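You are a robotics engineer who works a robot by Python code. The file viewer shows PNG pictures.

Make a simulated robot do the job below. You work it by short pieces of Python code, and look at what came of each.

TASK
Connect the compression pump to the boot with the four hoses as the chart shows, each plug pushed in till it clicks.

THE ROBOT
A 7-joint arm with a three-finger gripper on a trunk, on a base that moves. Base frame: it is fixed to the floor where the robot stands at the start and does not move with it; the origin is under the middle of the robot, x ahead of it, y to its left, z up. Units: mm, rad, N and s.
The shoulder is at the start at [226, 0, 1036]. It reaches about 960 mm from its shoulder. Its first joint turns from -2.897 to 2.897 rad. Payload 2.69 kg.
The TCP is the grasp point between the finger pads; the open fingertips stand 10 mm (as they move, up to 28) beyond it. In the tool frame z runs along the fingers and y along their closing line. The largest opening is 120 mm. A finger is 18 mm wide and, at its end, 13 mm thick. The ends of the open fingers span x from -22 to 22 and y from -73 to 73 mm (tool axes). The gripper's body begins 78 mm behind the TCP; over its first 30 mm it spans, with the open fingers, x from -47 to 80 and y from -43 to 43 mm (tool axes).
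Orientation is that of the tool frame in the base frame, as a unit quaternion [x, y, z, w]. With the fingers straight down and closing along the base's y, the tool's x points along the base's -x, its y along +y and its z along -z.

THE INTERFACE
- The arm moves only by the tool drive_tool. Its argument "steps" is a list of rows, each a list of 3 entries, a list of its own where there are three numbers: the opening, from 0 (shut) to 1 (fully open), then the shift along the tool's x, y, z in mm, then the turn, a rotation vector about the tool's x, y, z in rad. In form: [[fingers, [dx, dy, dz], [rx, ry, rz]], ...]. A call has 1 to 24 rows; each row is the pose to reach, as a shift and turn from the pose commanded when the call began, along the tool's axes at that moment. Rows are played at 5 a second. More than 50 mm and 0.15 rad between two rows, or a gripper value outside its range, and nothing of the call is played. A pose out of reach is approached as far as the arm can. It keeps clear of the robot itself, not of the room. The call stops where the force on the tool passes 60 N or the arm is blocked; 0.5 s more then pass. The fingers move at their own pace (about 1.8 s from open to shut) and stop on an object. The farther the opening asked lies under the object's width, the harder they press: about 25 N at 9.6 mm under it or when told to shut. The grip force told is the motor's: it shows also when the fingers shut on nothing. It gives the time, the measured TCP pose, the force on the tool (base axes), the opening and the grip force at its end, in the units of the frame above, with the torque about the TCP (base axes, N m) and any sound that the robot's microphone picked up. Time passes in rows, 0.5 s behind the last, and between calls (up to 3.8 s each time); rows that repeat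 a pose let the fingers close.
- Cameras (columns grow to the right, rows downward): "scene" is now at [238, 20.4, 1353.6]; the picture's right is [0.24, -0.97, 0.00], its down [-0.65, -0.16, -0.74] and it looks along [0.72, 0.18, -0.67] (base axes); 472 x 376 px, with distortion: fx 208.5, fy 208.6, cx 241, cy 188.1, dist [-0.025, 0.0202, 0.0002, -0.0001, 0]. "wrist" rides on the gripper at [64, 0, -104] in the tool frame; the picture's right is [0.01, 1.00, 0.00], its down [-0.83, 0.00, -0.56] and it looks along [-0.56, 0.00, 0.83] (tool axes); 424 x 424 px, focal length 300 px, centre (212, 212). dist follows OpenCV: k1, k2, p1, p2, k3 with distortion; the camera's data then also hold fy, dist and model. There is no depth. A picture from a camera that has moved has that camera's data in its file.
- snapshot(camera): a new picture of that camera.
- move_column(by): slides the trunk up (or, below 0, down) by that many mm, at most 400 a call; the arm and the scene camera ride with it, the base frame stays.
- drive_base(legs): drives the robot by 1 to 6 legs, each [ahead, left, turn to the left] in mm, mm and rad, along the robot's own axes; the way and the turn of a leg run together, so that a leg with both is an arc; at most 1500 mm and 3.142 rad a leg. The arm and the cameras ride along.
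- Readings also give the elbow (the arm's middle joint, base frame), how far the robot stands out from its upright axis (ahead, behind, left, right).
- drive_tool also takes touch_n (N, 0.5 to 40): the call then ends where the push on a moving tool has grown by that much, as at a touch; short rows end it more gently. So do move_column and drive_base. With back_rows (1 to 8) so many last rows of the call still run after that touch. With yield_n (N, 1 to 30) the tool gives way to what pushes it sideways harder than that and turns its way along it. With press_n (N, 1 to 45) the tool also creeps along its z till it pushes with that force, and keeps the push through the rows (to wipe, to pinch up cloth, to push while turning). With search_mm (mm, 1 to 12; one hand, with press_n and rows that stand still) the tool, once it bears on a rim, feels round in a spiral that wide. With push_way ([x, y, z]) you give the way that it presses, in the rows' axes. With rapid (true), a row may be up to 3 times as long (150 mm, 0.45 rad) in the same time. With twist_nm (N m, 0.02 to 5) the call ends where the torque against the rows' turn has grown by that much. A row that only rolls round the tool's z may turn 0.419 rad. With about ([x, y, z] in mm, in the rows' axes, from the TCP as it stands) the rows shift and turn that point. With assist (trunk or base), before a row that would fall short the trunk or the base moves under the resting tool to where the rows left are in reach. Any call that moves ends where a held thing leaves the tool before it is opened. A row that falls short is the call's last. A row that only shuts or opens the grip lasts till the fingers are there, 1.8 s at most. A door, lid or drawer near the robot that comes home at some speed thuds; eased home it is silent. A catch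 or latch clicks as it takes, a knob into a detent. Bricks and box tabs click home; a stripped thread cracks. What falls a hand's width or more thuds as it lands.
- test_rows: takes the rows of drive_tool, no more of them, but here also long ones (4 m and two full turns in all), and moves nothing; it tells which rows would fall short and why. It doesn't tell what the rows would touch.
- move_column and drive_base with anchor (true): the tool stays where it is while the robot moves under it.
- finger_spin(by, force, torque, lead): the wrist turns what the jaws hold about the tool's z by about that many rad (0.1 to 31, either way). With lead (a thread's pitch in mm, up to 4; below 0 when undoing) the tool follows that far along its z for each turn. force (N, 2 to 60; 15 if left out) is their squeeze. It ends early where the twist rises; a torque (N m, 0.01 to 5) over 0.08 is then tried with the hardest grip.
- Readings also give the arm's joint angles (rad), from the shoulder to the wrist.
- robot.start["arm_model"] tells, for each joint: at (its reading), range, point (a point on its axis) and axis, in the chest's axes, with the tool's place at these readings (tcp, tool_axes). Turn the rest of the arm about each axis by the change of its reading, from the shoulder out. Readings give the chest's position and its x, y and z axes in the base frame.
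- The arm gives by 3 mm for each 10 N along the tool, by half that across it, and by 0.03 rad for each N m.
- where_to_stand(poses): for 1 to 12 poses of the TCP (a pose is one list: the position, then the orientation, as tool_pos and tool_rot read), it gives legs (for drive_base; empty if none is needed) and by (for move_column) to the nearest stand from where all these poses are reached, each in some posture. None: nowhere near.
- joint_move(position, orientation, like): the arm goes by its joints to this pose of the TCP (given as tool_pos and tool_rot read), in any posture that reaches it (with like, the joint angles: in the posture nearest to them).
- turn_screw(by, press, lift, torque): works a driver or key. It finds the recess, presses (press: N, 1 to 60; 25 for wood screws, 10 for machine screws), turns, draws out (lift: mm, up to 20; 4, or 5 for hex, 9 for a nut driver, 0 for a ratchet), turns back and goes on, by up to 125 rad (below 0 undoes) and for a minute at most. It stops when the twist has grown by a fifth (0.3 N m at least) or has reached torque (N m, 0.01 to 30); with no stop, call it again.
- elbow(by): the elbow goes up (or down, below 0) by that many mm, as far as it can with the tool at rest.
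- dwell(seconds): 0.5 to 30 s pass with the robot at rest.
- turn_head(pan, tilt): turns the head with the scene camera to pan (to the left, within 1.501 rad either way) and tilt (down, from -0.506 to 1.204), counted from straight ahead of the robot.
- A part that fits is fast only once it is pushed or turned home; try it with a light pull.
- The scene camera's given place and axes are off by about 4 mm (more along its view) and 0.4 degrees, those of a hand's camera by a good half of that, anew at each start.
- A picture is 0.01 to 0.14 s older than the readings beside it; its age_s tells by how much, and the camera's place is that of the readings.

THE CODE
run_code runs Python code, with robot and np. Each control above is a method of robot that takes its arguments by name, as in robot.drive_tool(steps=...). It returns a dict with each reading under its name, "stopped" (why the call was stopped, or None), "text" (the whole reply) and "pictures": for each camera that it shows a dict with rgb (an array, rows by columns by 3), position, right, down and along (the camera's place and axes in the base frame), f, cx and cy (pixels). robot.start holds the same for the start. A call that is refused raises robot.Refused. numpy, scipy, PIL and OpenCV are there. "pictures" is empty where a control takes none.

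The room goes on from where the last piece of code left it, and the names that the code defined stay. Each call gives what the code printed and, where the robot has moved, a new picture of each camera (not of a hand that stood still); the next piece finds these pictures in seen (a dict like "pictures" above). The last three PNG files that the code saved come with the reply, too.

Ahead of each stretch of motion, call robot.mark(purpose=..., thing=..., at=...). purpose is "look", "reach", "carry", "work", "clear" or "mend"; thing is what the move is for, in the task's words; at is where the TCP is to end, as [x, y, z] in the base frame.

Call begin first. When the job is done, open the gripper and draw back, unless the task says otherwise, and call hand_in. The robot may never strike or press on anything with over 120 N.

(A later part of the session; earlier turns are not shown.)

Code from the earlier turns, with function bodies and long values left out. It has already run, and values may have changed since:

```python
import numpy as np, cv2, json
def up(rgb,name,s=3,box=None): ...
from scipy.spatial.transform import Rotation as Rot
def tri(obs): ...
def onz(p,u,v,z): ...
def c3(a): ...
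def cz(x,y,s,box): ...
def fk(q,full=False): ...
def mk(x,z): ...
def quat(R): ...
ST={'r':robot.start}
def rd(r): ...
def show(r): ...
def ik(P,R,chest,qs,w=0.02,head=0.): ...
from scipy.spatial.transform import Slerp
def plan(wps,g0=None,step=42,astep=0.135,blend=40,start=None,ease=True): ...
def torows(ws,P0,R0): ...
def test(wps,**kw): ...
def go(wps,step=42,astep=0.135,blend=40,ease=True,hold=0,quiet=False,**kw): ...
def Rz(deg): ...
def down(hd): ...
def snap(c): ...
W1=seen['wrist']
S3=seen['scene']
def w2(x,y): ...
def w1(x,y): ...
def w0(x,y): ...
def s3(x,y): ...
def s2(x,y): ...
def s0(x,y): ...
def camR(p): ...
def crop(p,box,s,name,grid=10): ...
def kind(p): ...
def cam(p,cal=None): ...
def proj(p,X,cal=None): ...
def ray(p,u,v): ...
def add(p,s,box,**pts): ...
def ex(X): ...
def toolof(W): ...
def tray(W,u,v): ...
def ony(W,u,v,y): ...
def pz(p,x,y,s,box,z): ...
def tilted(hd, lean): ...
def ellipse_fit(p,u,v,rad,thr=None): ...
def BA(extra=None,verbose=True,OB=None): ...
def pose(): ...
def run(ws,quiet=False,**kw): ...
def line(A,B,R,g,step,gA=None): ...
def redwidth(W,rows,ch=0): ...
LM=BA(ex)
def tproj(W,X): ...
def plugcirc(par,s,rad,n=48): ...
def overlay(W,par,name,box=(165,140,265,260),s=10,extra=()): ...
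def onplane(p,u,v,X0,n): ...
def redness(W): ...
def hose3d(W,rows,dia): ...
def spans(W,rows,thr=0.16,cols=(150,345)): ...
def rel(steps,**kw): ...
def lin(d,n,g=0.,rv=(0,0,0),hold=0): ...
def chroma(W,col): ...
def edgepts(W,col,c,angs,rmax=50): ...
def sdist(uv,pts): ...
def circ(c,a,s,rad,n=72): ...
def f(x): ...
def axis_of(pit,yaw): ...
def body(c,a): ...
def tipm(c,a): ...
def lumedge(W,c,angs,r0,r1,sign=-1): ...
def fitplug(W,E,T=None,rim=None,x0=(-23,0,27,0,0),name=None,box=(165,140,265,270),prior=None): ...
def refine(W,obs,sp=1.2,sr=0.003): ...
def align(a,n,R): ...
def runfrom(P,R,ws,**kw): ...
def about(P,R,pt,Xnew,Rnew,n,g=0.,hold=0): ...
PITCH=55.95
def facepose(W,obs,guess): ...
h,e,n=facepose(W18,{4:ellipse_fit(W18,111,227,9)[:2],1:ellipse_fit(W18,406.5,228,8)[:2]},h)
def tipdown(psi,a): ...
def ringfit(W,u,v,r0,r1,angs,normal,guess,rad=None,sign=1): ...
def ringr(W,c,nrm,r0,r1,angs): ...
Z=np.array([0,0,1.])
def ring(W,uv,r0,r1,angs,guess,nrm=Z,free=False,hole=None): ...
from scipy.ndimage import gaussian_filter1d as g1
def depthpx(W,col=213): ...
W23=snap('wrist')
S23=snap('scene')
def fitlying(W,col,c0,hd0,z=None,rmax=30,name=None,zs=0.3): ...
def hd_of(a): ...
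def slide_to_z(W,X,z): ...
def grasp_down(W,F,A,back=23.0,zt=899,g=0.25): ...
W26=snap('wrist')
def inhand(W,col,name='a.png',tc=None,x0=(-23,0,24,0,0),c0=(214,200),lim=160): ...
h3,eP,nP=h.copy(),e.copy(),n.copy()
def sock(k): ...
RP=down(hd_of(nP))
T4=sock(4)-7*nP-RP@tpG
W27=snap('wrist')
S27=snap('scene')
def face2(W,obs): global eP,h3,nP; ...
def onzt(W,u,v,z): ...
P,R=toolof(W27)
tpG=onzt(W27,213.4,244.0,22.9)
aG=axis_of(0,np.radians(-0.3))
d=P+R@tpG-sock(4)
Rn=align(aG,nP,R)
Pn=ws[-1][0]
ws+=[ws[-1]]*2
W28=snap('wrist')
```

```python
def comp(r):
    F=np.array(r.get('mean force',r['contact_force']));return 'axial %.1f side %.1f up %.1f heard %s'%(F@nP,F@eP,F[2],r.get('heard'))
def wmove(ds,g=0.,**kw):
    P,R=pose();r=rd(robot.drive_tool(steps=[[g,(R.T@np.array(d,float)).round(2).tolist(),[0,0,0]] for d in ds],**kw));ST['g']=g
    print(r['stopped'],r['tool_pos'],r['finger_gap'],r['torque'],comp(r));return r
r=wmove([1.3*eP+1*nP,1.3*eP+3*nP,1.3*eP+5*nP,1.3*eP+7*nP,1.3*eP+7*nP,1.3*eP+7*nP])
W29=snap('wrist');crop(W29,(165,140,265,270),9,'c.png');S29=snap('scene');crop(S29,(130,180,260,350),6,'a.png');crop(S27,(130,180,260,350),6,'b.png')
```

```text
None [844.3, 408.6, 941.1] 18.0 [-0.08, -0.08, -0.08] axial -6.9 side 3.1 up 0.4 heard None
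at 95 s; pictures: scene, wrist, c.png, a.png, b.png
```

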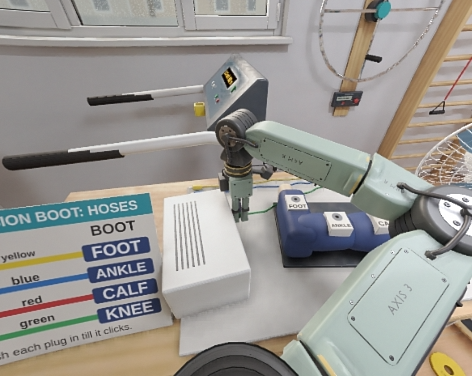

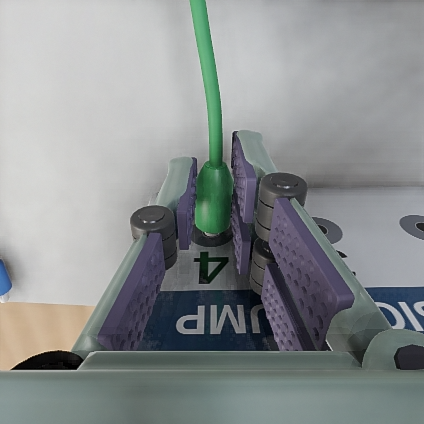

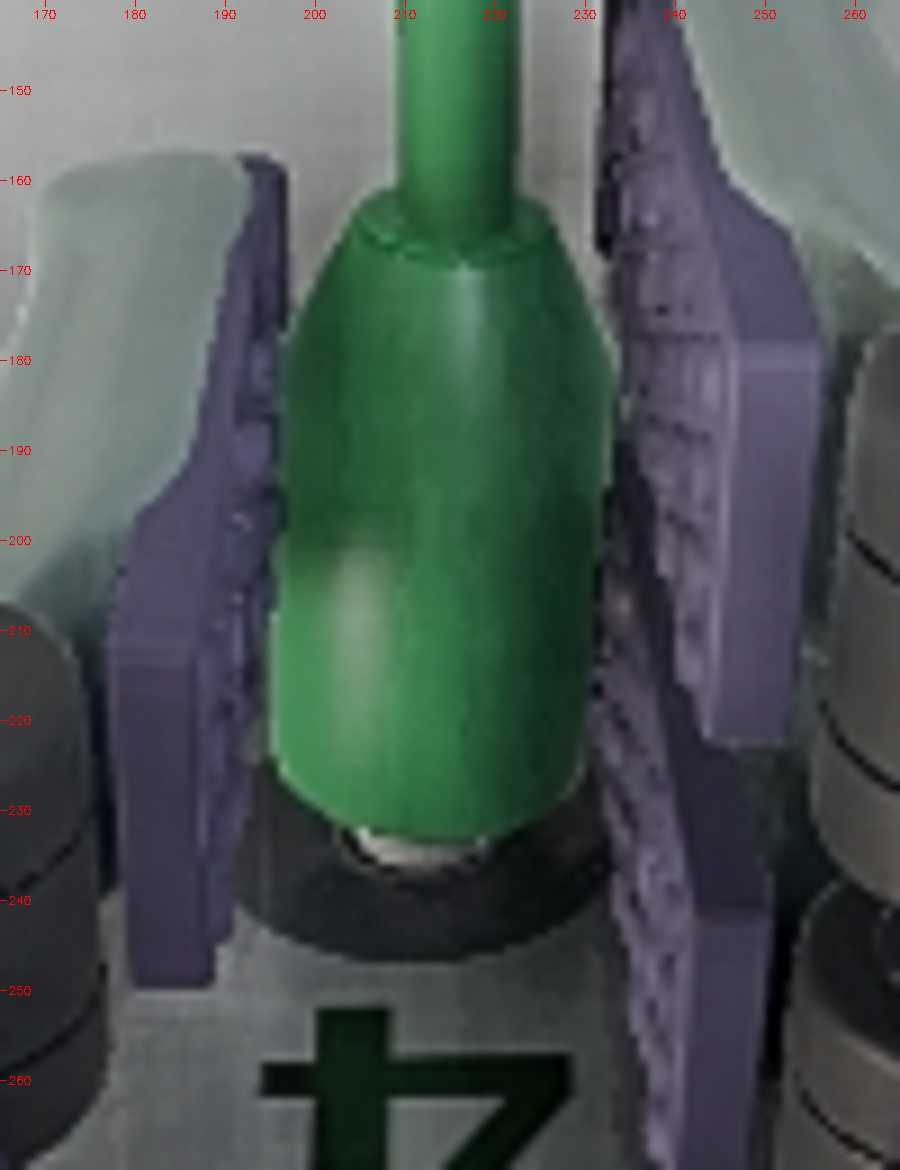

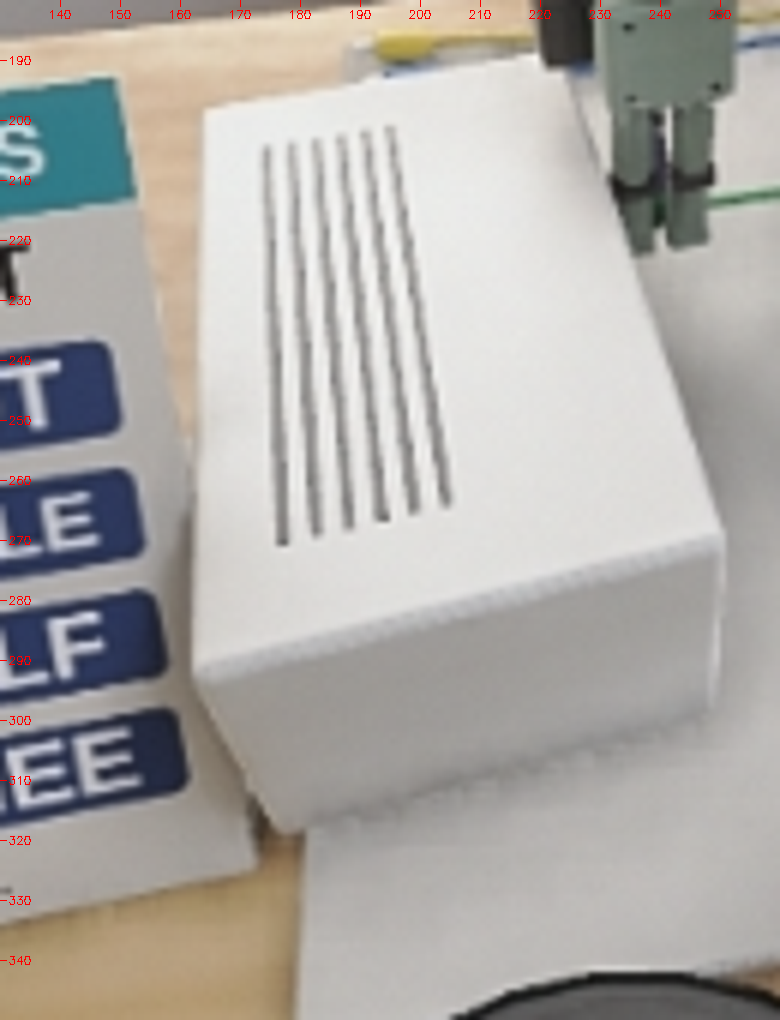

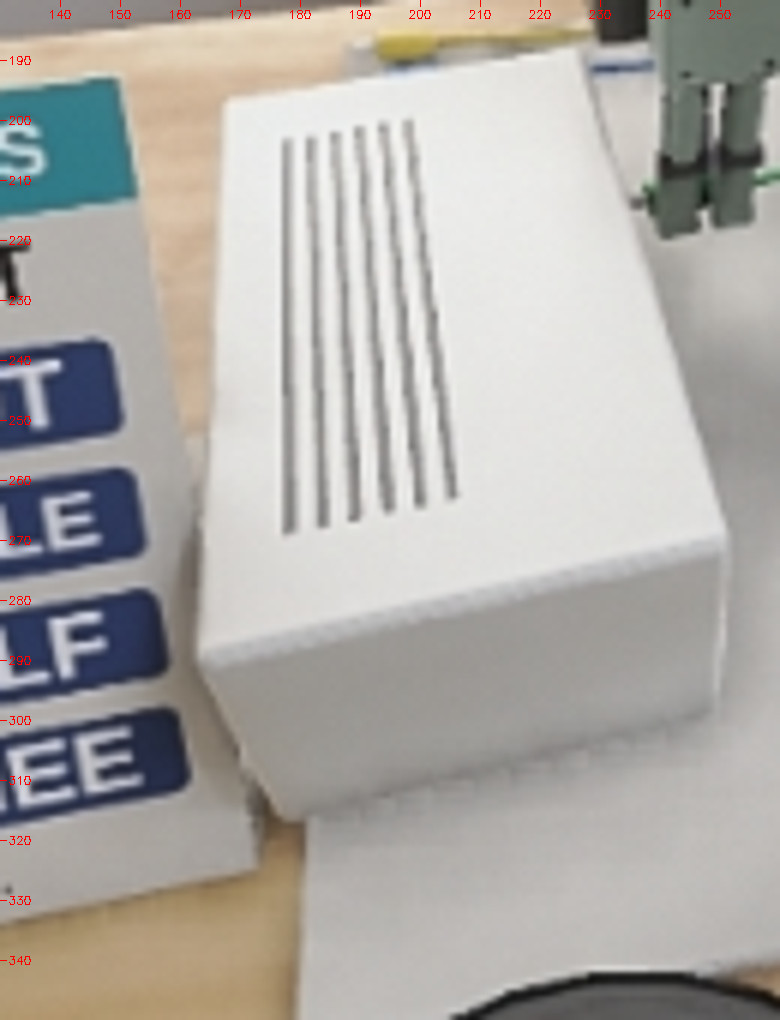

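```python
def dpx(W,col='green',c=213):
    ch=chroma(W,col)[:,c-3:c+3].mean(1);lu=W['rgb'].astype(float)[:,c-3:c+3].mean((1,2));t=np.arange(218,260,0.1)
    a=np.interp(t,np.arange(424)+.5,ch);l=np.interp(t,np.arange(424)+.5,lu)
    p=t[np.argmin(g1(a,6,order=1))];g=g1(l,6,order=1);g[t<p+4]=0;g[t>p+17]=0;return float(round(p,1)),float(round(t[np.argmax(g)],1))
print(dpx(W29))
r=wmove([-1.5*Z+0.8*eP,-3*Z+0.8*eP,-3*Z+0.8*eP,-3*Z+0.8*eP])
W30=snap('wrist');print(dpx(W30));crop(W30,(165,140,265,270),9,'c.png')
```

```text
(233.7, 247.0)
None [844.4, 408.9, 938.2] 18.0 [0.02, -0.01, -0.01] axial -6.3 side 2.1 up 3.7 heard None
(234.0, 248.8)
at 96 s; pictures: scene, wrist, c.png
```

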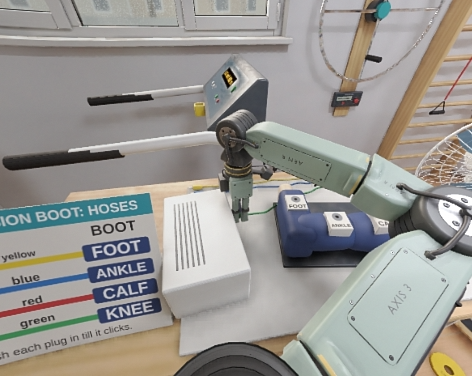

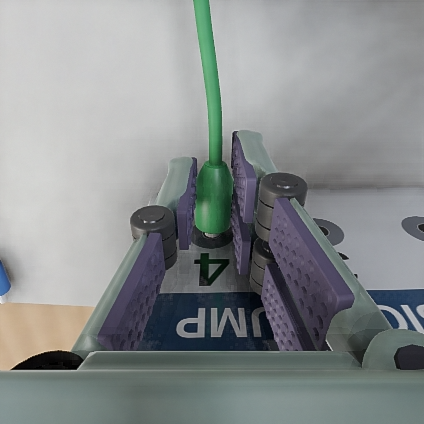

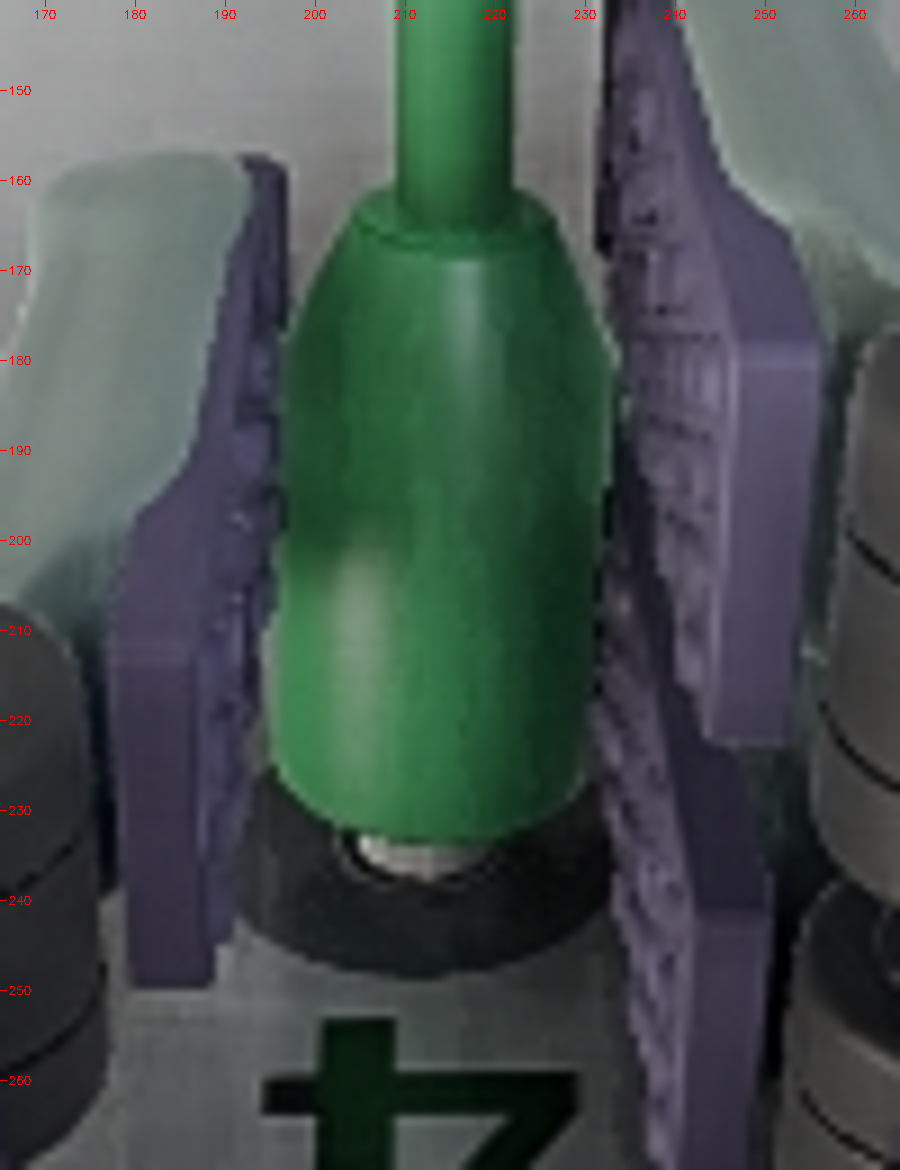

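```python
r=wmove([-2*Z,-4*Z,-4*Z+2*nP,-4*Z+4*nP+0.5*eP,-4*Z+6*nP+1*eP,-4*Z+6*nP+1*eP,-4*Z+6*nP+1*eP])
W31=snap('wrist');print(dpx(W31));crop(W31,(165,140,265,270),9,'c.png');S31=snap('scene');crop(S31,(130,180,260,350),6,'a.png')
```

```text
None [847.3, 414.9, 935.2] 17.7 [-0.11, -0.04, 0.05] axial -9.1 side 1.8 up 5.3 heard None
(234.9, 251.9)
at 98 s; pictures: scene, wrist, c.png, a.png
```

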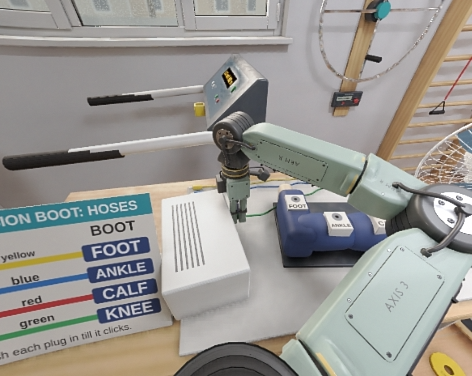

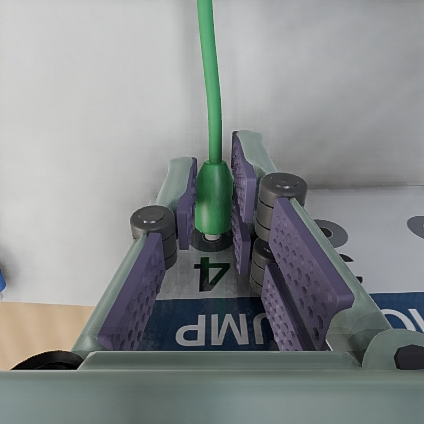

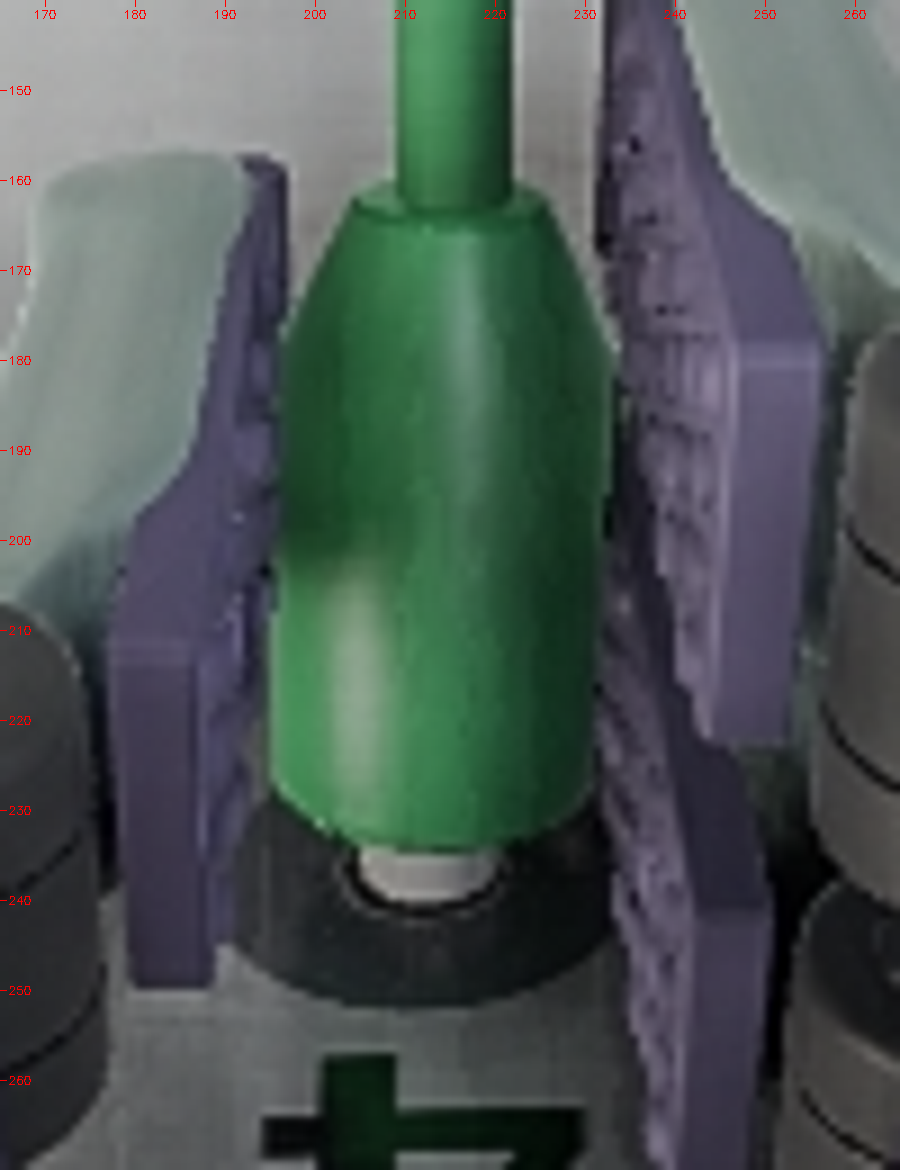

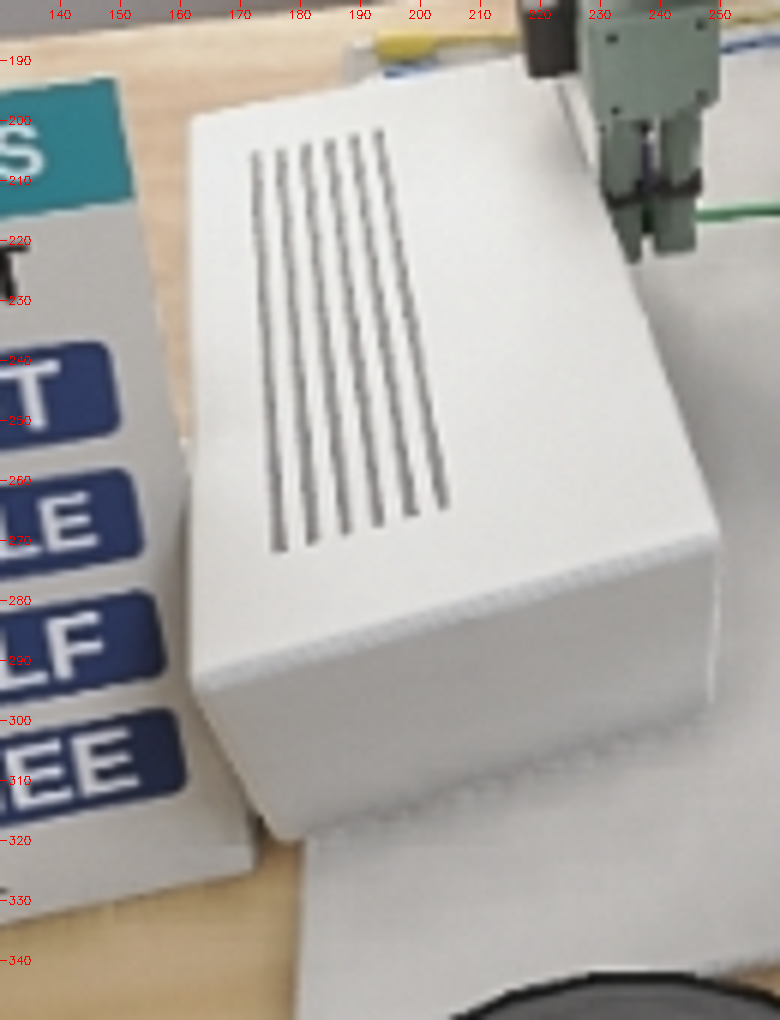

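```python
crop(S3,(215,70,300,175),10,'a.png');crop(S23,(145,95,240,200),10,'b.png');crop(S27,(215,140,295,230),12,'c.png')
```

```text
at 98 s; pictures: a.png, b.png, c.png
```

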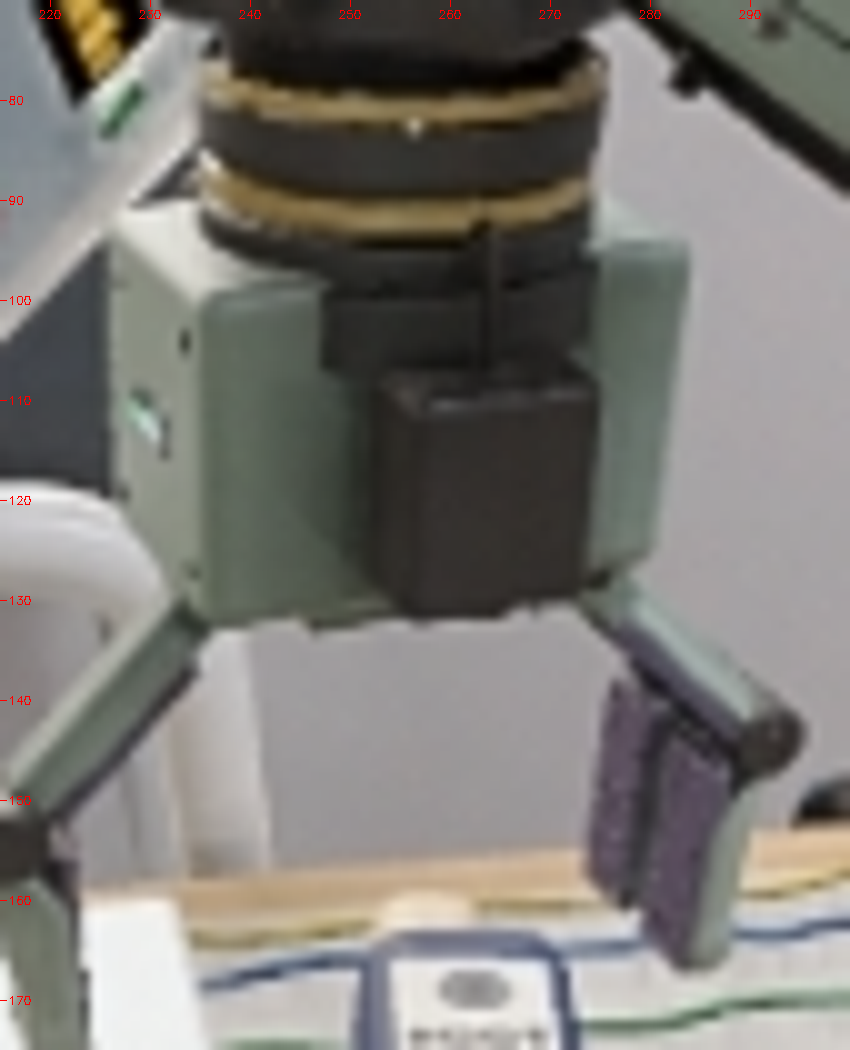

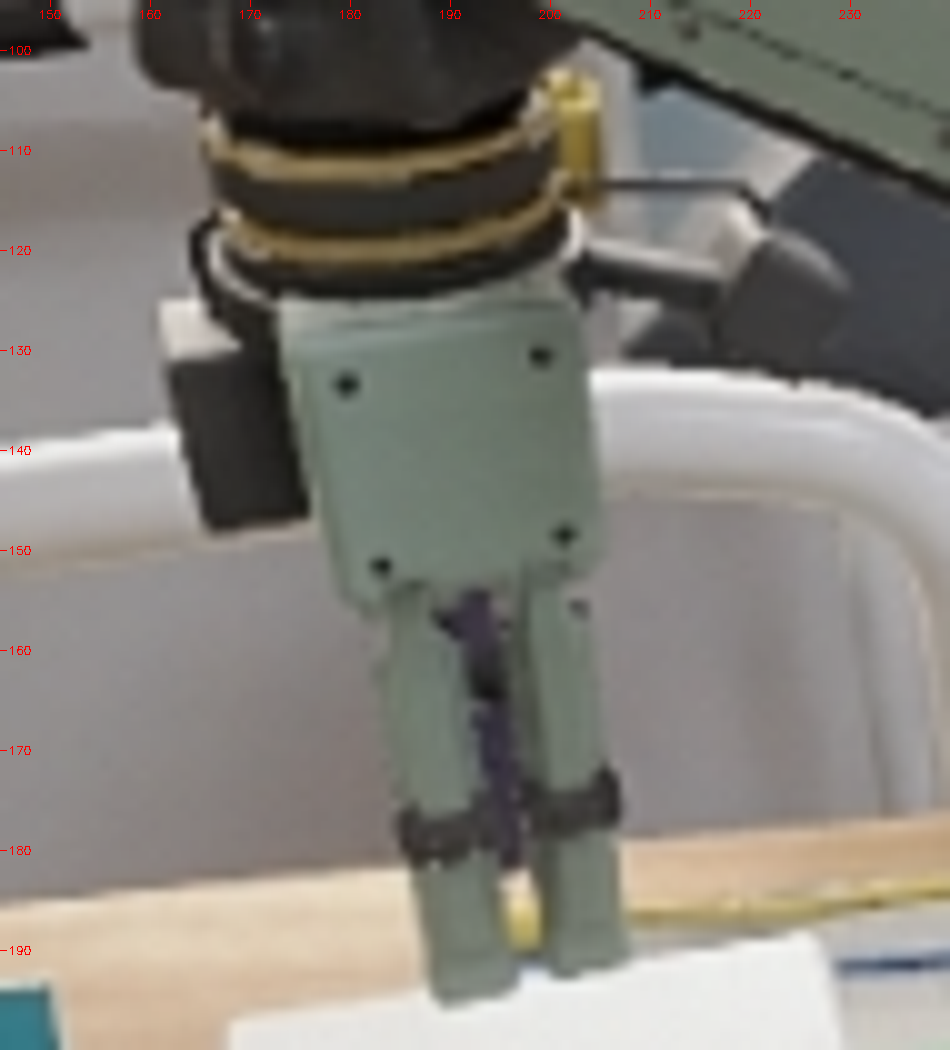

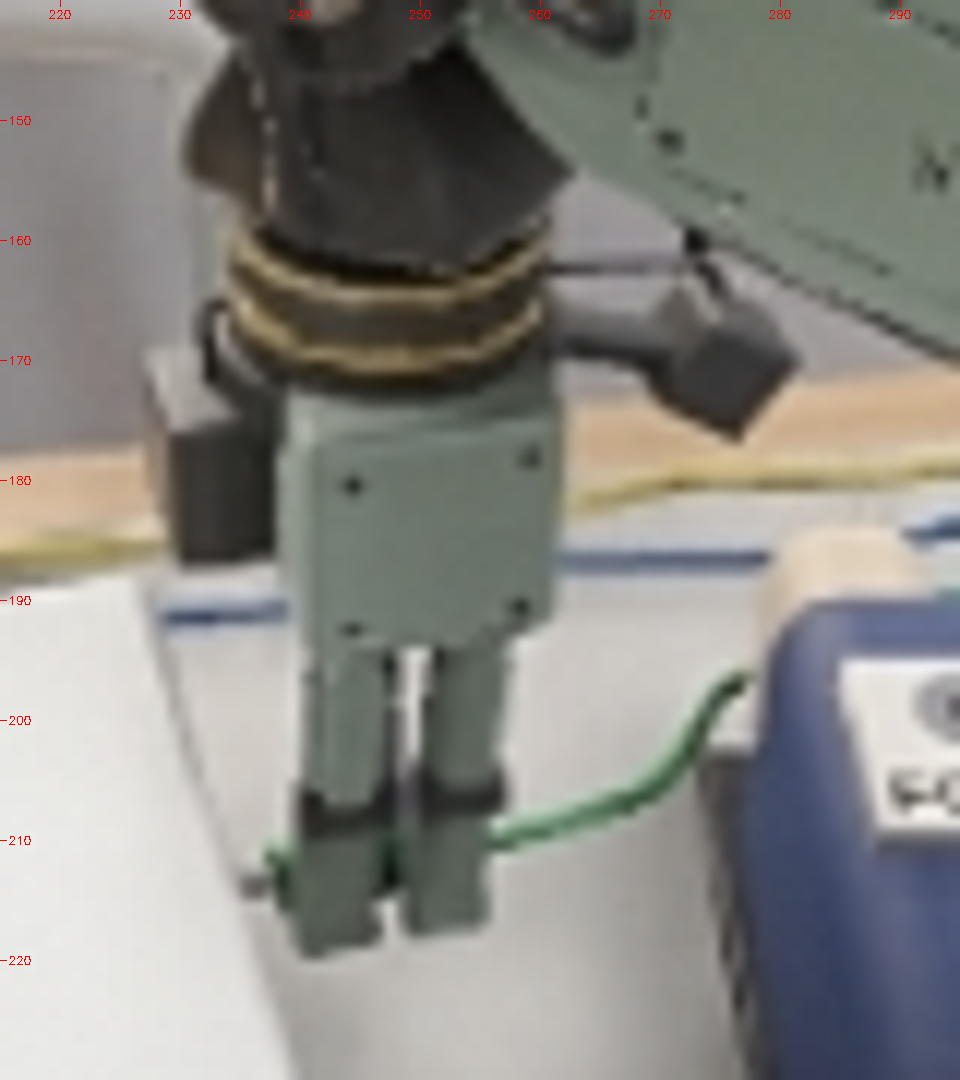

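```python
def tritool(obs):
    A=np.zeros((3,3));b=np.zeros(3);rs=[]
    for S,W,u,v in obs:
        o,d=ray(S,u,v);P,R=toolof(W);o=R.T@(o-P);d=R.T@d;M=np.eye(3)-np.outer(d,d);A+=M;b+=M@o;rs.append((o,M))
    X=np.linalg.solve(A,b);return X.round(1),[round(float(np.linalg.norm(M@(X-o))),1) for o,M in rs]
A3=lambda x,y:(S3,W1,x/10+215,y/10+70);B3=lambda x,y:(S23,W23,x/10+145,y/10+95);C3=lambda x,y:(S27,W27,x/12+215,y/12+140)
print('box bottom',tritool([A3(580,602),B3(208,533),C3(183,565)]))
print('box top',tritool([A3(595,385),B3(168,362),C3(175,430)]))
print('palm bottom',tritool([A3(650,562),B3(352,600),C3(305,652)]))
print('finger tip',tritool([B3(435,1003),C3(303,957)]))
def onplanet(S,W,u,v,ax,val):
    o,d=ray(S,u,v);P,R=toolof(W);o=R.T@(o-P);d=R.T@d;return (o+d*(val-o[ax])/d[ax]).round(1)
print(onplanet(*A3(415,617),0,-47),onplanet(*A3(580,602),0,-47),onplanet(*A3(205,628),0,-27),onplanet(*A3(650,562),0,-27))
print(onplanet(*B3(435,1003),1,29),onplanet(*C3(303,957),1,22),onplanet(*C3(300,810),1,31),onplanet(*B3(400,830),1,38))
```

```text
box bottom (array([-44.6,  15.1, -89.7]), [1.4, 0.5, 1.4])
box top (array([ -44.2,   14.7, -123.7]), [0.8, 0.5, 0.6])
palm bottom (array([-23.6,  39.7, -83.9]), [1.5, 1.5, 0.7])
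finger tip (array([-20.8,  15.1,  34.5]), [1.7, 1.7])
[-47.  -14.  -91.8] [-47.   14.8 -89.5] [-27.  -41.5 -85.8] [-27.   38.9 -84.2]
[-22.5  29.   24.1] [-21.2  22.   24.9] [-23.6  31.  -32.2] [-22.4  38.  -30.2]
at 98 s; pictures: none, as the robot has not moved
```

```python
def bandline(W,cols,r0,r1):
    lu=W['rgb'].astype(float).mean(2);out=[]
    for c in cols:
        x=g1(lu[:,c-1:c+2].mean(1),0.8,order=1);k=r0+np.argmin(x[r0:r1]);y=k+0.5*(x[k-1]-x[k+1])/(x[k-1]-2*x[k]+x[k+1]);out.append((c+.5,y+.5))
    return np.array(out)
def faceband(W,cols,r0,r1,k,hole,zb=959.9):
    global h3,eP,nP
    B=bandline(W,cols,r0,r1);X=np.array([onz(W,u,v,zb) for u,v in B]);p=np.polyfit(X[:,0],X[:,1],1);yaw=np.arctan(p[0])
    eP=np.array([np.cos(yaw),np.sin(yaw),0]);nP=np.array([-eP[1],eP[0],0]);H=onplane(W,*hole,X.mean(0),nP);h3=H-eP*PITCH*(k-3)
    print('yaw',np.degrees(yaw).round(2),'resid',np.abs(np.polyval(p,X[:,0])-X[:,1]).max().round(1),'hole',H.round(1),'pump centre',(h3-28*eP+80*nP)[:2].round(1))
faceband(W27,[160,175,190,245,255,385,400,415],292,312,4,(218.2,247.3))
faceband(W31,[163,175,185,235,250,378,395,415],285,308,4,(212.2,236.5))
print('pump centre at start',(LM['s3']-28*np.array([.9979,.0651,0])+80*np.array([-.0651,.9979,0]))[:2].round(1))
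P,R=toolof(W31);print('hole in tool',(R.T@(sock(4)-P)).round(1))
```

```text
yaw 7.72 resid 0.1 hole [843.1 428.8 920.8] pump centre [749.2 496.8]
yaw 10.75 resid 0.1 hole [843.1 440.8 920.4] pump centre [745.7 503.8]
pump centre at start [755.  464.9]
hole in tool [-27.   -0.8  15.6]
at 98 s; pictures: none, as the robot has not moved
```

```python
faceband(W31,[163,175,185,235,250,378,395,415],285,308,4,(212.2,236.5),zb=957.5)
P,R=toolof(W31);ht=R.T@(sock(4)-P);print(ht)
robot.mark(purpose="mend",thing="green plug in socket 4, to take it deeper and steady the pump",at=[846,412,908])
Rn=down(hd_of(nP));ws=about(P,R,ht,sock(4)+7.8*Z-1.0*nP+0.6*eP,Rn,3,hold=2)
r=runfrom(P,R,ws);print(comp(r))
W32=snap('wrist');print(dpx(W32));crop(W32,(165,140,265,270),9,'b.png')
r=rel([[0.205,[0,0,0],[0,0,0]]]*2)
W33=snap('wrist');print(dpx(W33));crop(W33,(165,140,265,270),9,'c.png')
```

```text
yaw 10.78 resid 0.1 hole [842.7 443.6 916.8] pump centre [745.2 506.5]
[-29.86387038  -0.78347192  19.21942342]
{'stopped': None, 'time': 98.6, 'tool_pos': [848.2, 414.7, 941.2], 'tool_rot': [0.771, -0.637, -0.002, 0.0], 'contact_force': [0.0, -4.8, -4.3], 'torque': [-0.21, -0.04, 0.02], 'finger_gap': 17.7, 'grasp_force': 24.9, 'joint angles': [1.126, 1.789, -1.321, 2.021, -1.262, 1.693, 2.316], 'elbow': [610.4, 147.2, 1119.9]}
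{'mean force': [-0.97, -4.67, -4.37], "joints allow a turn about the tool's z of": [0.698, -5.411]}
axial -4.4 side -1.8 up -4.4 heard None
(233.1, 247.0)
{'stopped': None, 'time': 99.8, 'tool_pos': [848.2, 414.6, 941.3], 'tool_rot': [0.771, -0.637, -0.002, 0.0], 'contact_force': [-0.8, 0.4, 0.2], 'torque': [0.01, 0.01, -0.01], 'finger_gap': 24.4, 'grasp_force': 0.1, 'joint angles': [1.126, 1.789, -1.323, 2.021, -1.262, 1.693, 2.314], 'elbow': [608.2, 146.4, 1121.8]}
{'mean force': [-0.17, -0.13, 0.16], "joints allow a turn about the tool's z of": [0.698, -5.236]}
(233.0, 247.0)
at 100 s; pictures: scene, wrist, b.png, c.png
```

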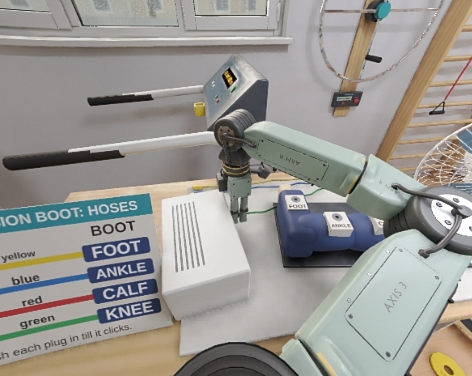

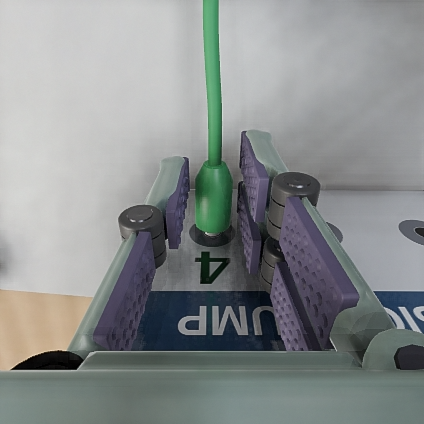

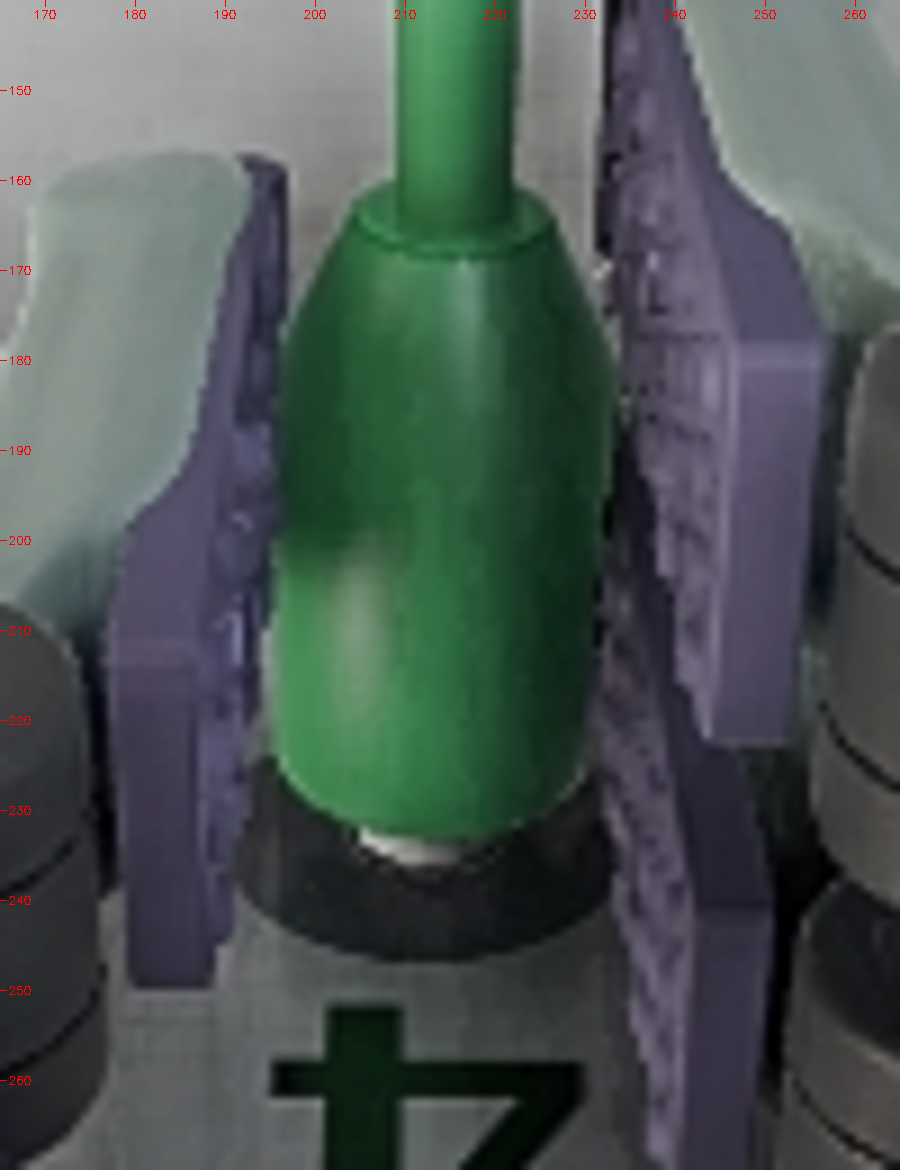

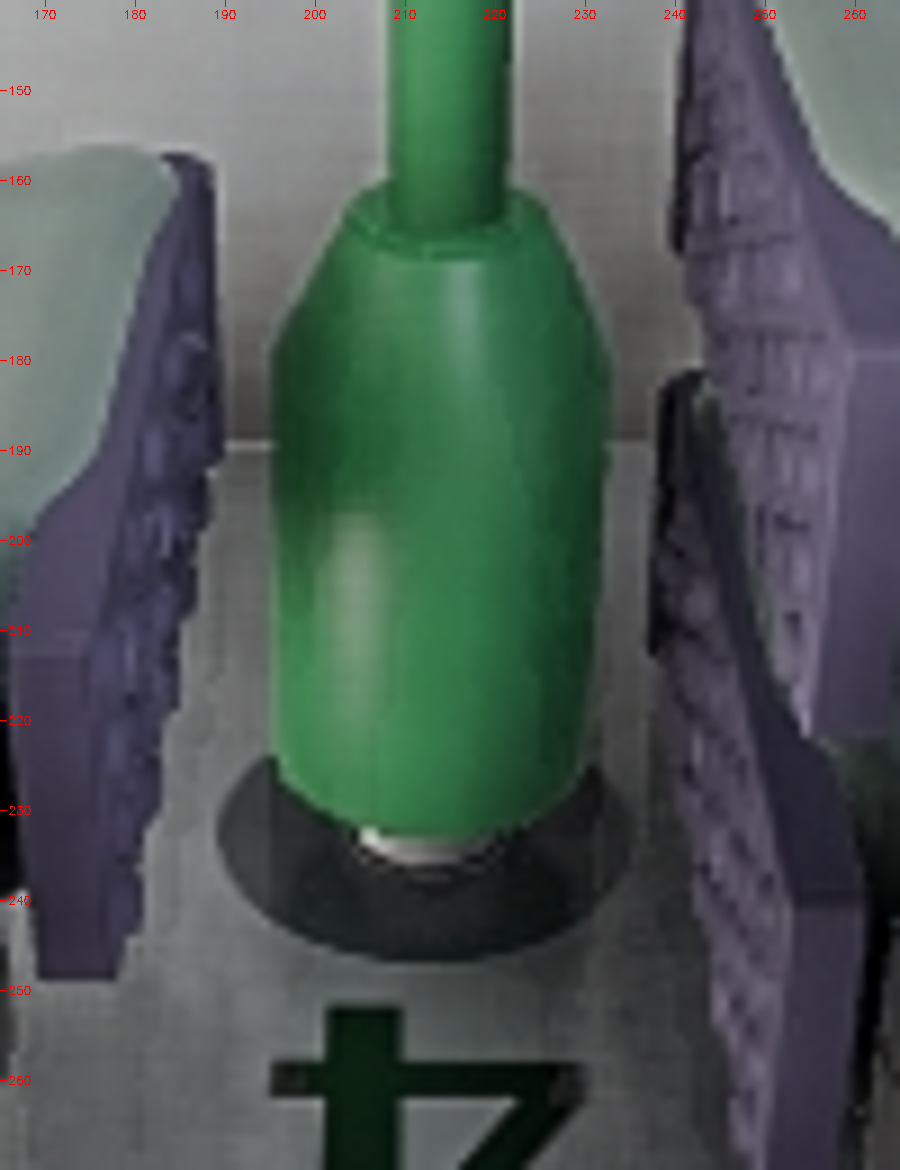

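```python
def holetool(W,uv_ring_bottom=None): pass
P,R=toolof(W33)
hr=ring(W33,(212.3,232.5),10,26,list(range(-95,96,10)),sock(4),nrm=nP)
ht=R.T@(hr-P);print('hole in tool',ht)
def leaned(deg):  # top of the hand toward the pump
    z=-Z*np.cos(np.radians(deg))-nP*np.sin(np.radians(deg));return mk(-nP,z)
Rn=leaned(1.5)
A=hr-Rn@np.array([ht[0]-0.2,ht[1],0.]);B=hr-Rn@np.array([ht[0]-0.2,ht[1],-16.])
ws=[(P+(A-P)*t,Slerp([0,1],Rot.from_matrix([R,Rn]))(t).as_matrix(),0.205) for t in (.25,.5,.75,1)]+line(A,B,Rn,0.205,1.4)
r=runfrom(P,R,ws,touch_n=5);print(comp(r))
W34=snap('wrist');up(W34['rgb'],'w.png',2.5);S34=snap('scene');crop(S34,(200,150,290,250),10,'a.png')
```

```text
ring [842.6 442.9 919.5] [0.1 0.7 0.8] tilt [0. 0.] rms 0.62
hole in tool [-28.06044915  -0.76912499  20.76000213]
{'stopped': "stopped in row 12: the force on the tool changed by as much as was asked; the commanded pose now lies on the row's line, as far along as the tool got", 'time': 102.8, 'tool_pos': [846.1, 416.5, 914.8], 'tool_rot': [0.769, -0.639, 0.006, 0.005], 'contact_force': [-0.3, -1.1, 0.5], 'torque': [0.05, 0.03, 0.03], 'finger_gap': 24.4, 'grasp_force': 0.0, 'joint angles': [1.122, 1.773, -1.375, 2.056, -1.312, 1.656, 2.346], 'elbow': [612.1, 147.2, 1112.0]}
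{"joints allow a turn about the tool's z of": [0.698, -5.411], 'stopped in row 12': "the force on the tool changed by as much as was asked; the commanded pose now lies on the row's line, as far along as the tool got"}
axial -1.0 side -0.5 up 0.5 heard None
at 103 s; pictures: scene, wrist, w.png, a.png
```

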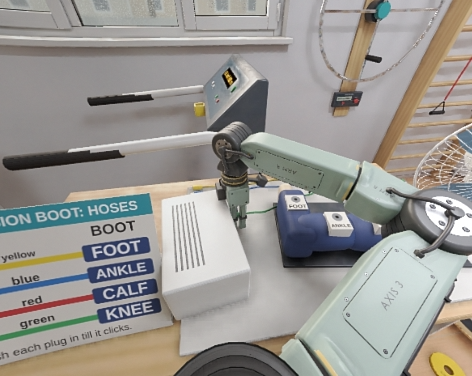

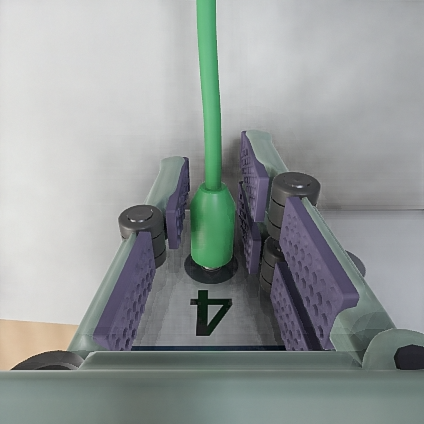

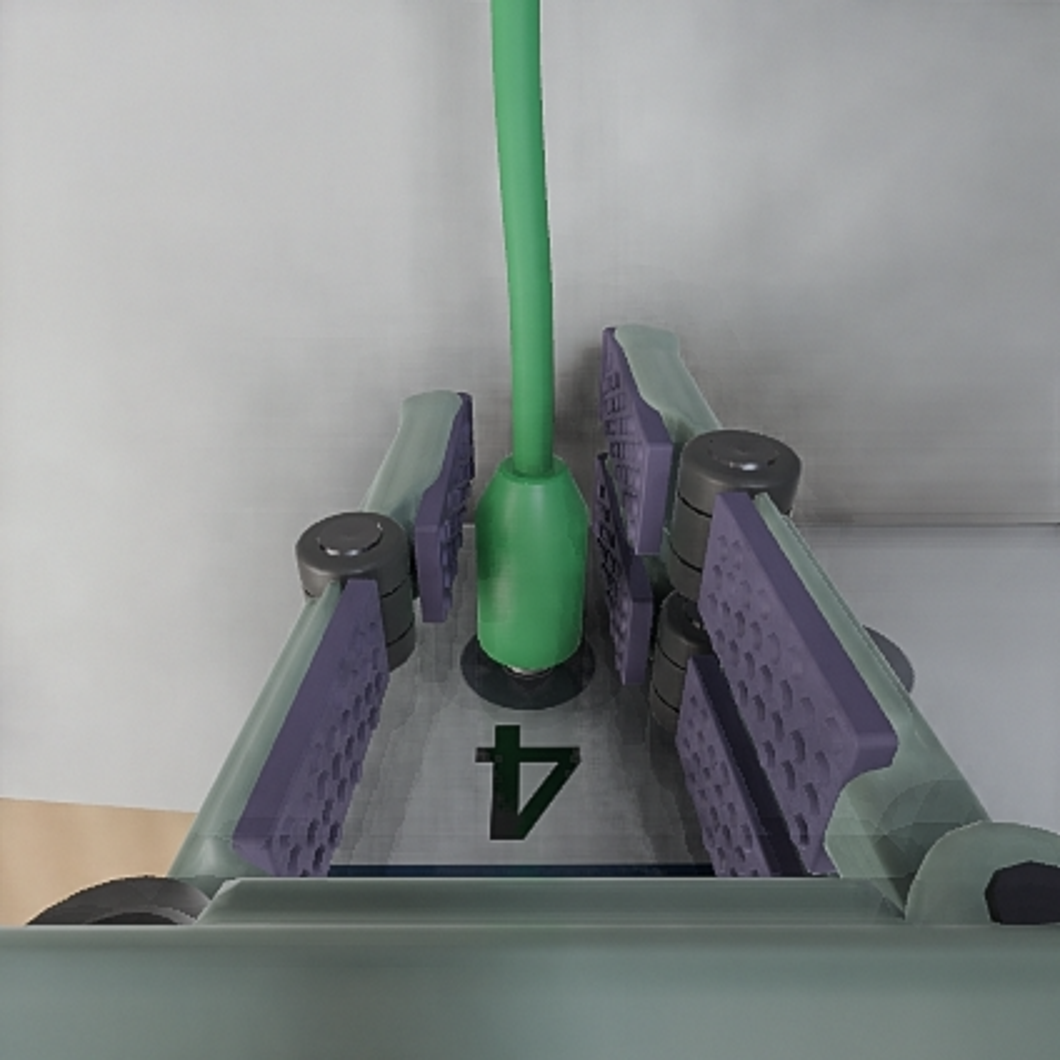

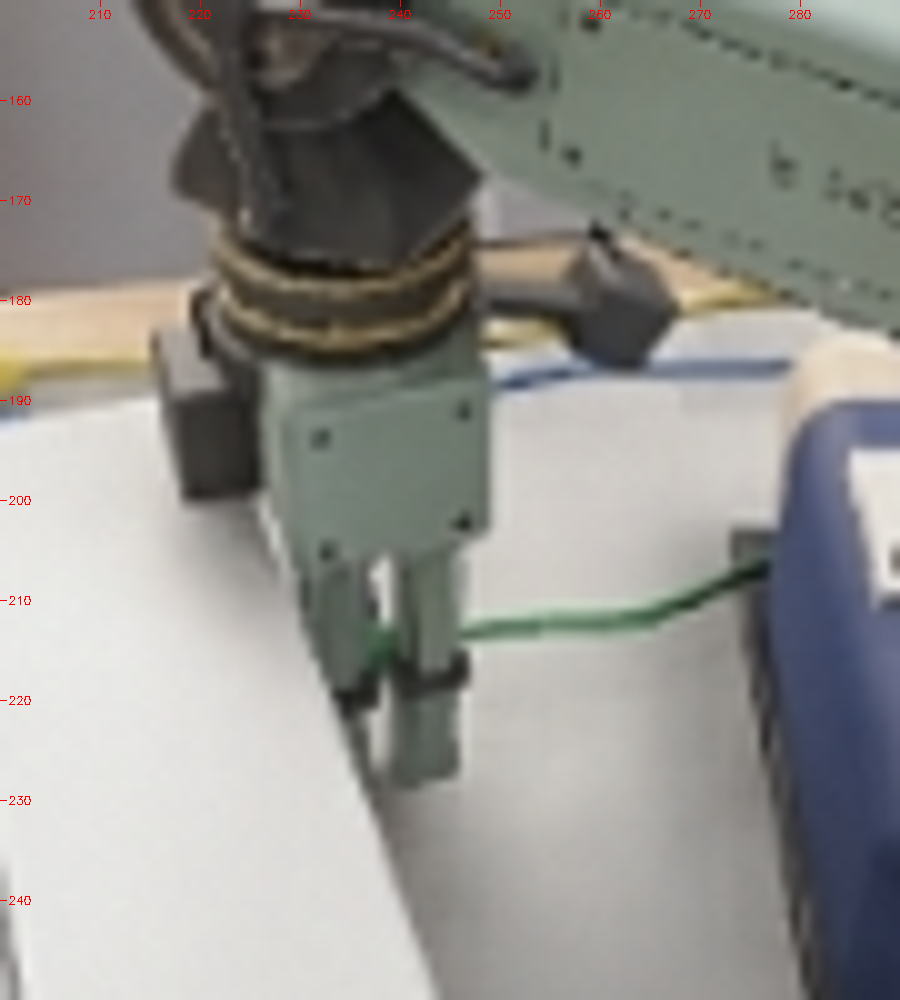

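```python
r=wmove([-2*Z,-4*Z,-4*Z,-4*Z],g=0.205)
def lever(r):
    F=np.array(r.get('mean force',r['contact_force']));M=np.array(r['torque']);Fn,Fz,Me=F@nP,F[2],M@eP
    print('Me',round(Me,2),'contact ahead of TCP if 80 mm up:',round((Me*1000+80*Fn)/Fz,1),'Mn',round(M@nP,2))
lever(r);W35=snap('wrist');crop(W35,(160,170,270,300),9,'c.png')
```

```text
None [846.0, 416.9, 914.7] 24.4 [0.15, 0.18, 0.01] axial -0.1 side 0.2 up 9.3 heard None
Me 0.18 contact ahead of TCP if 80 mm up: 18.8 Mn 0.15
at 104 s; pictures: scene, wrist, c.png
```

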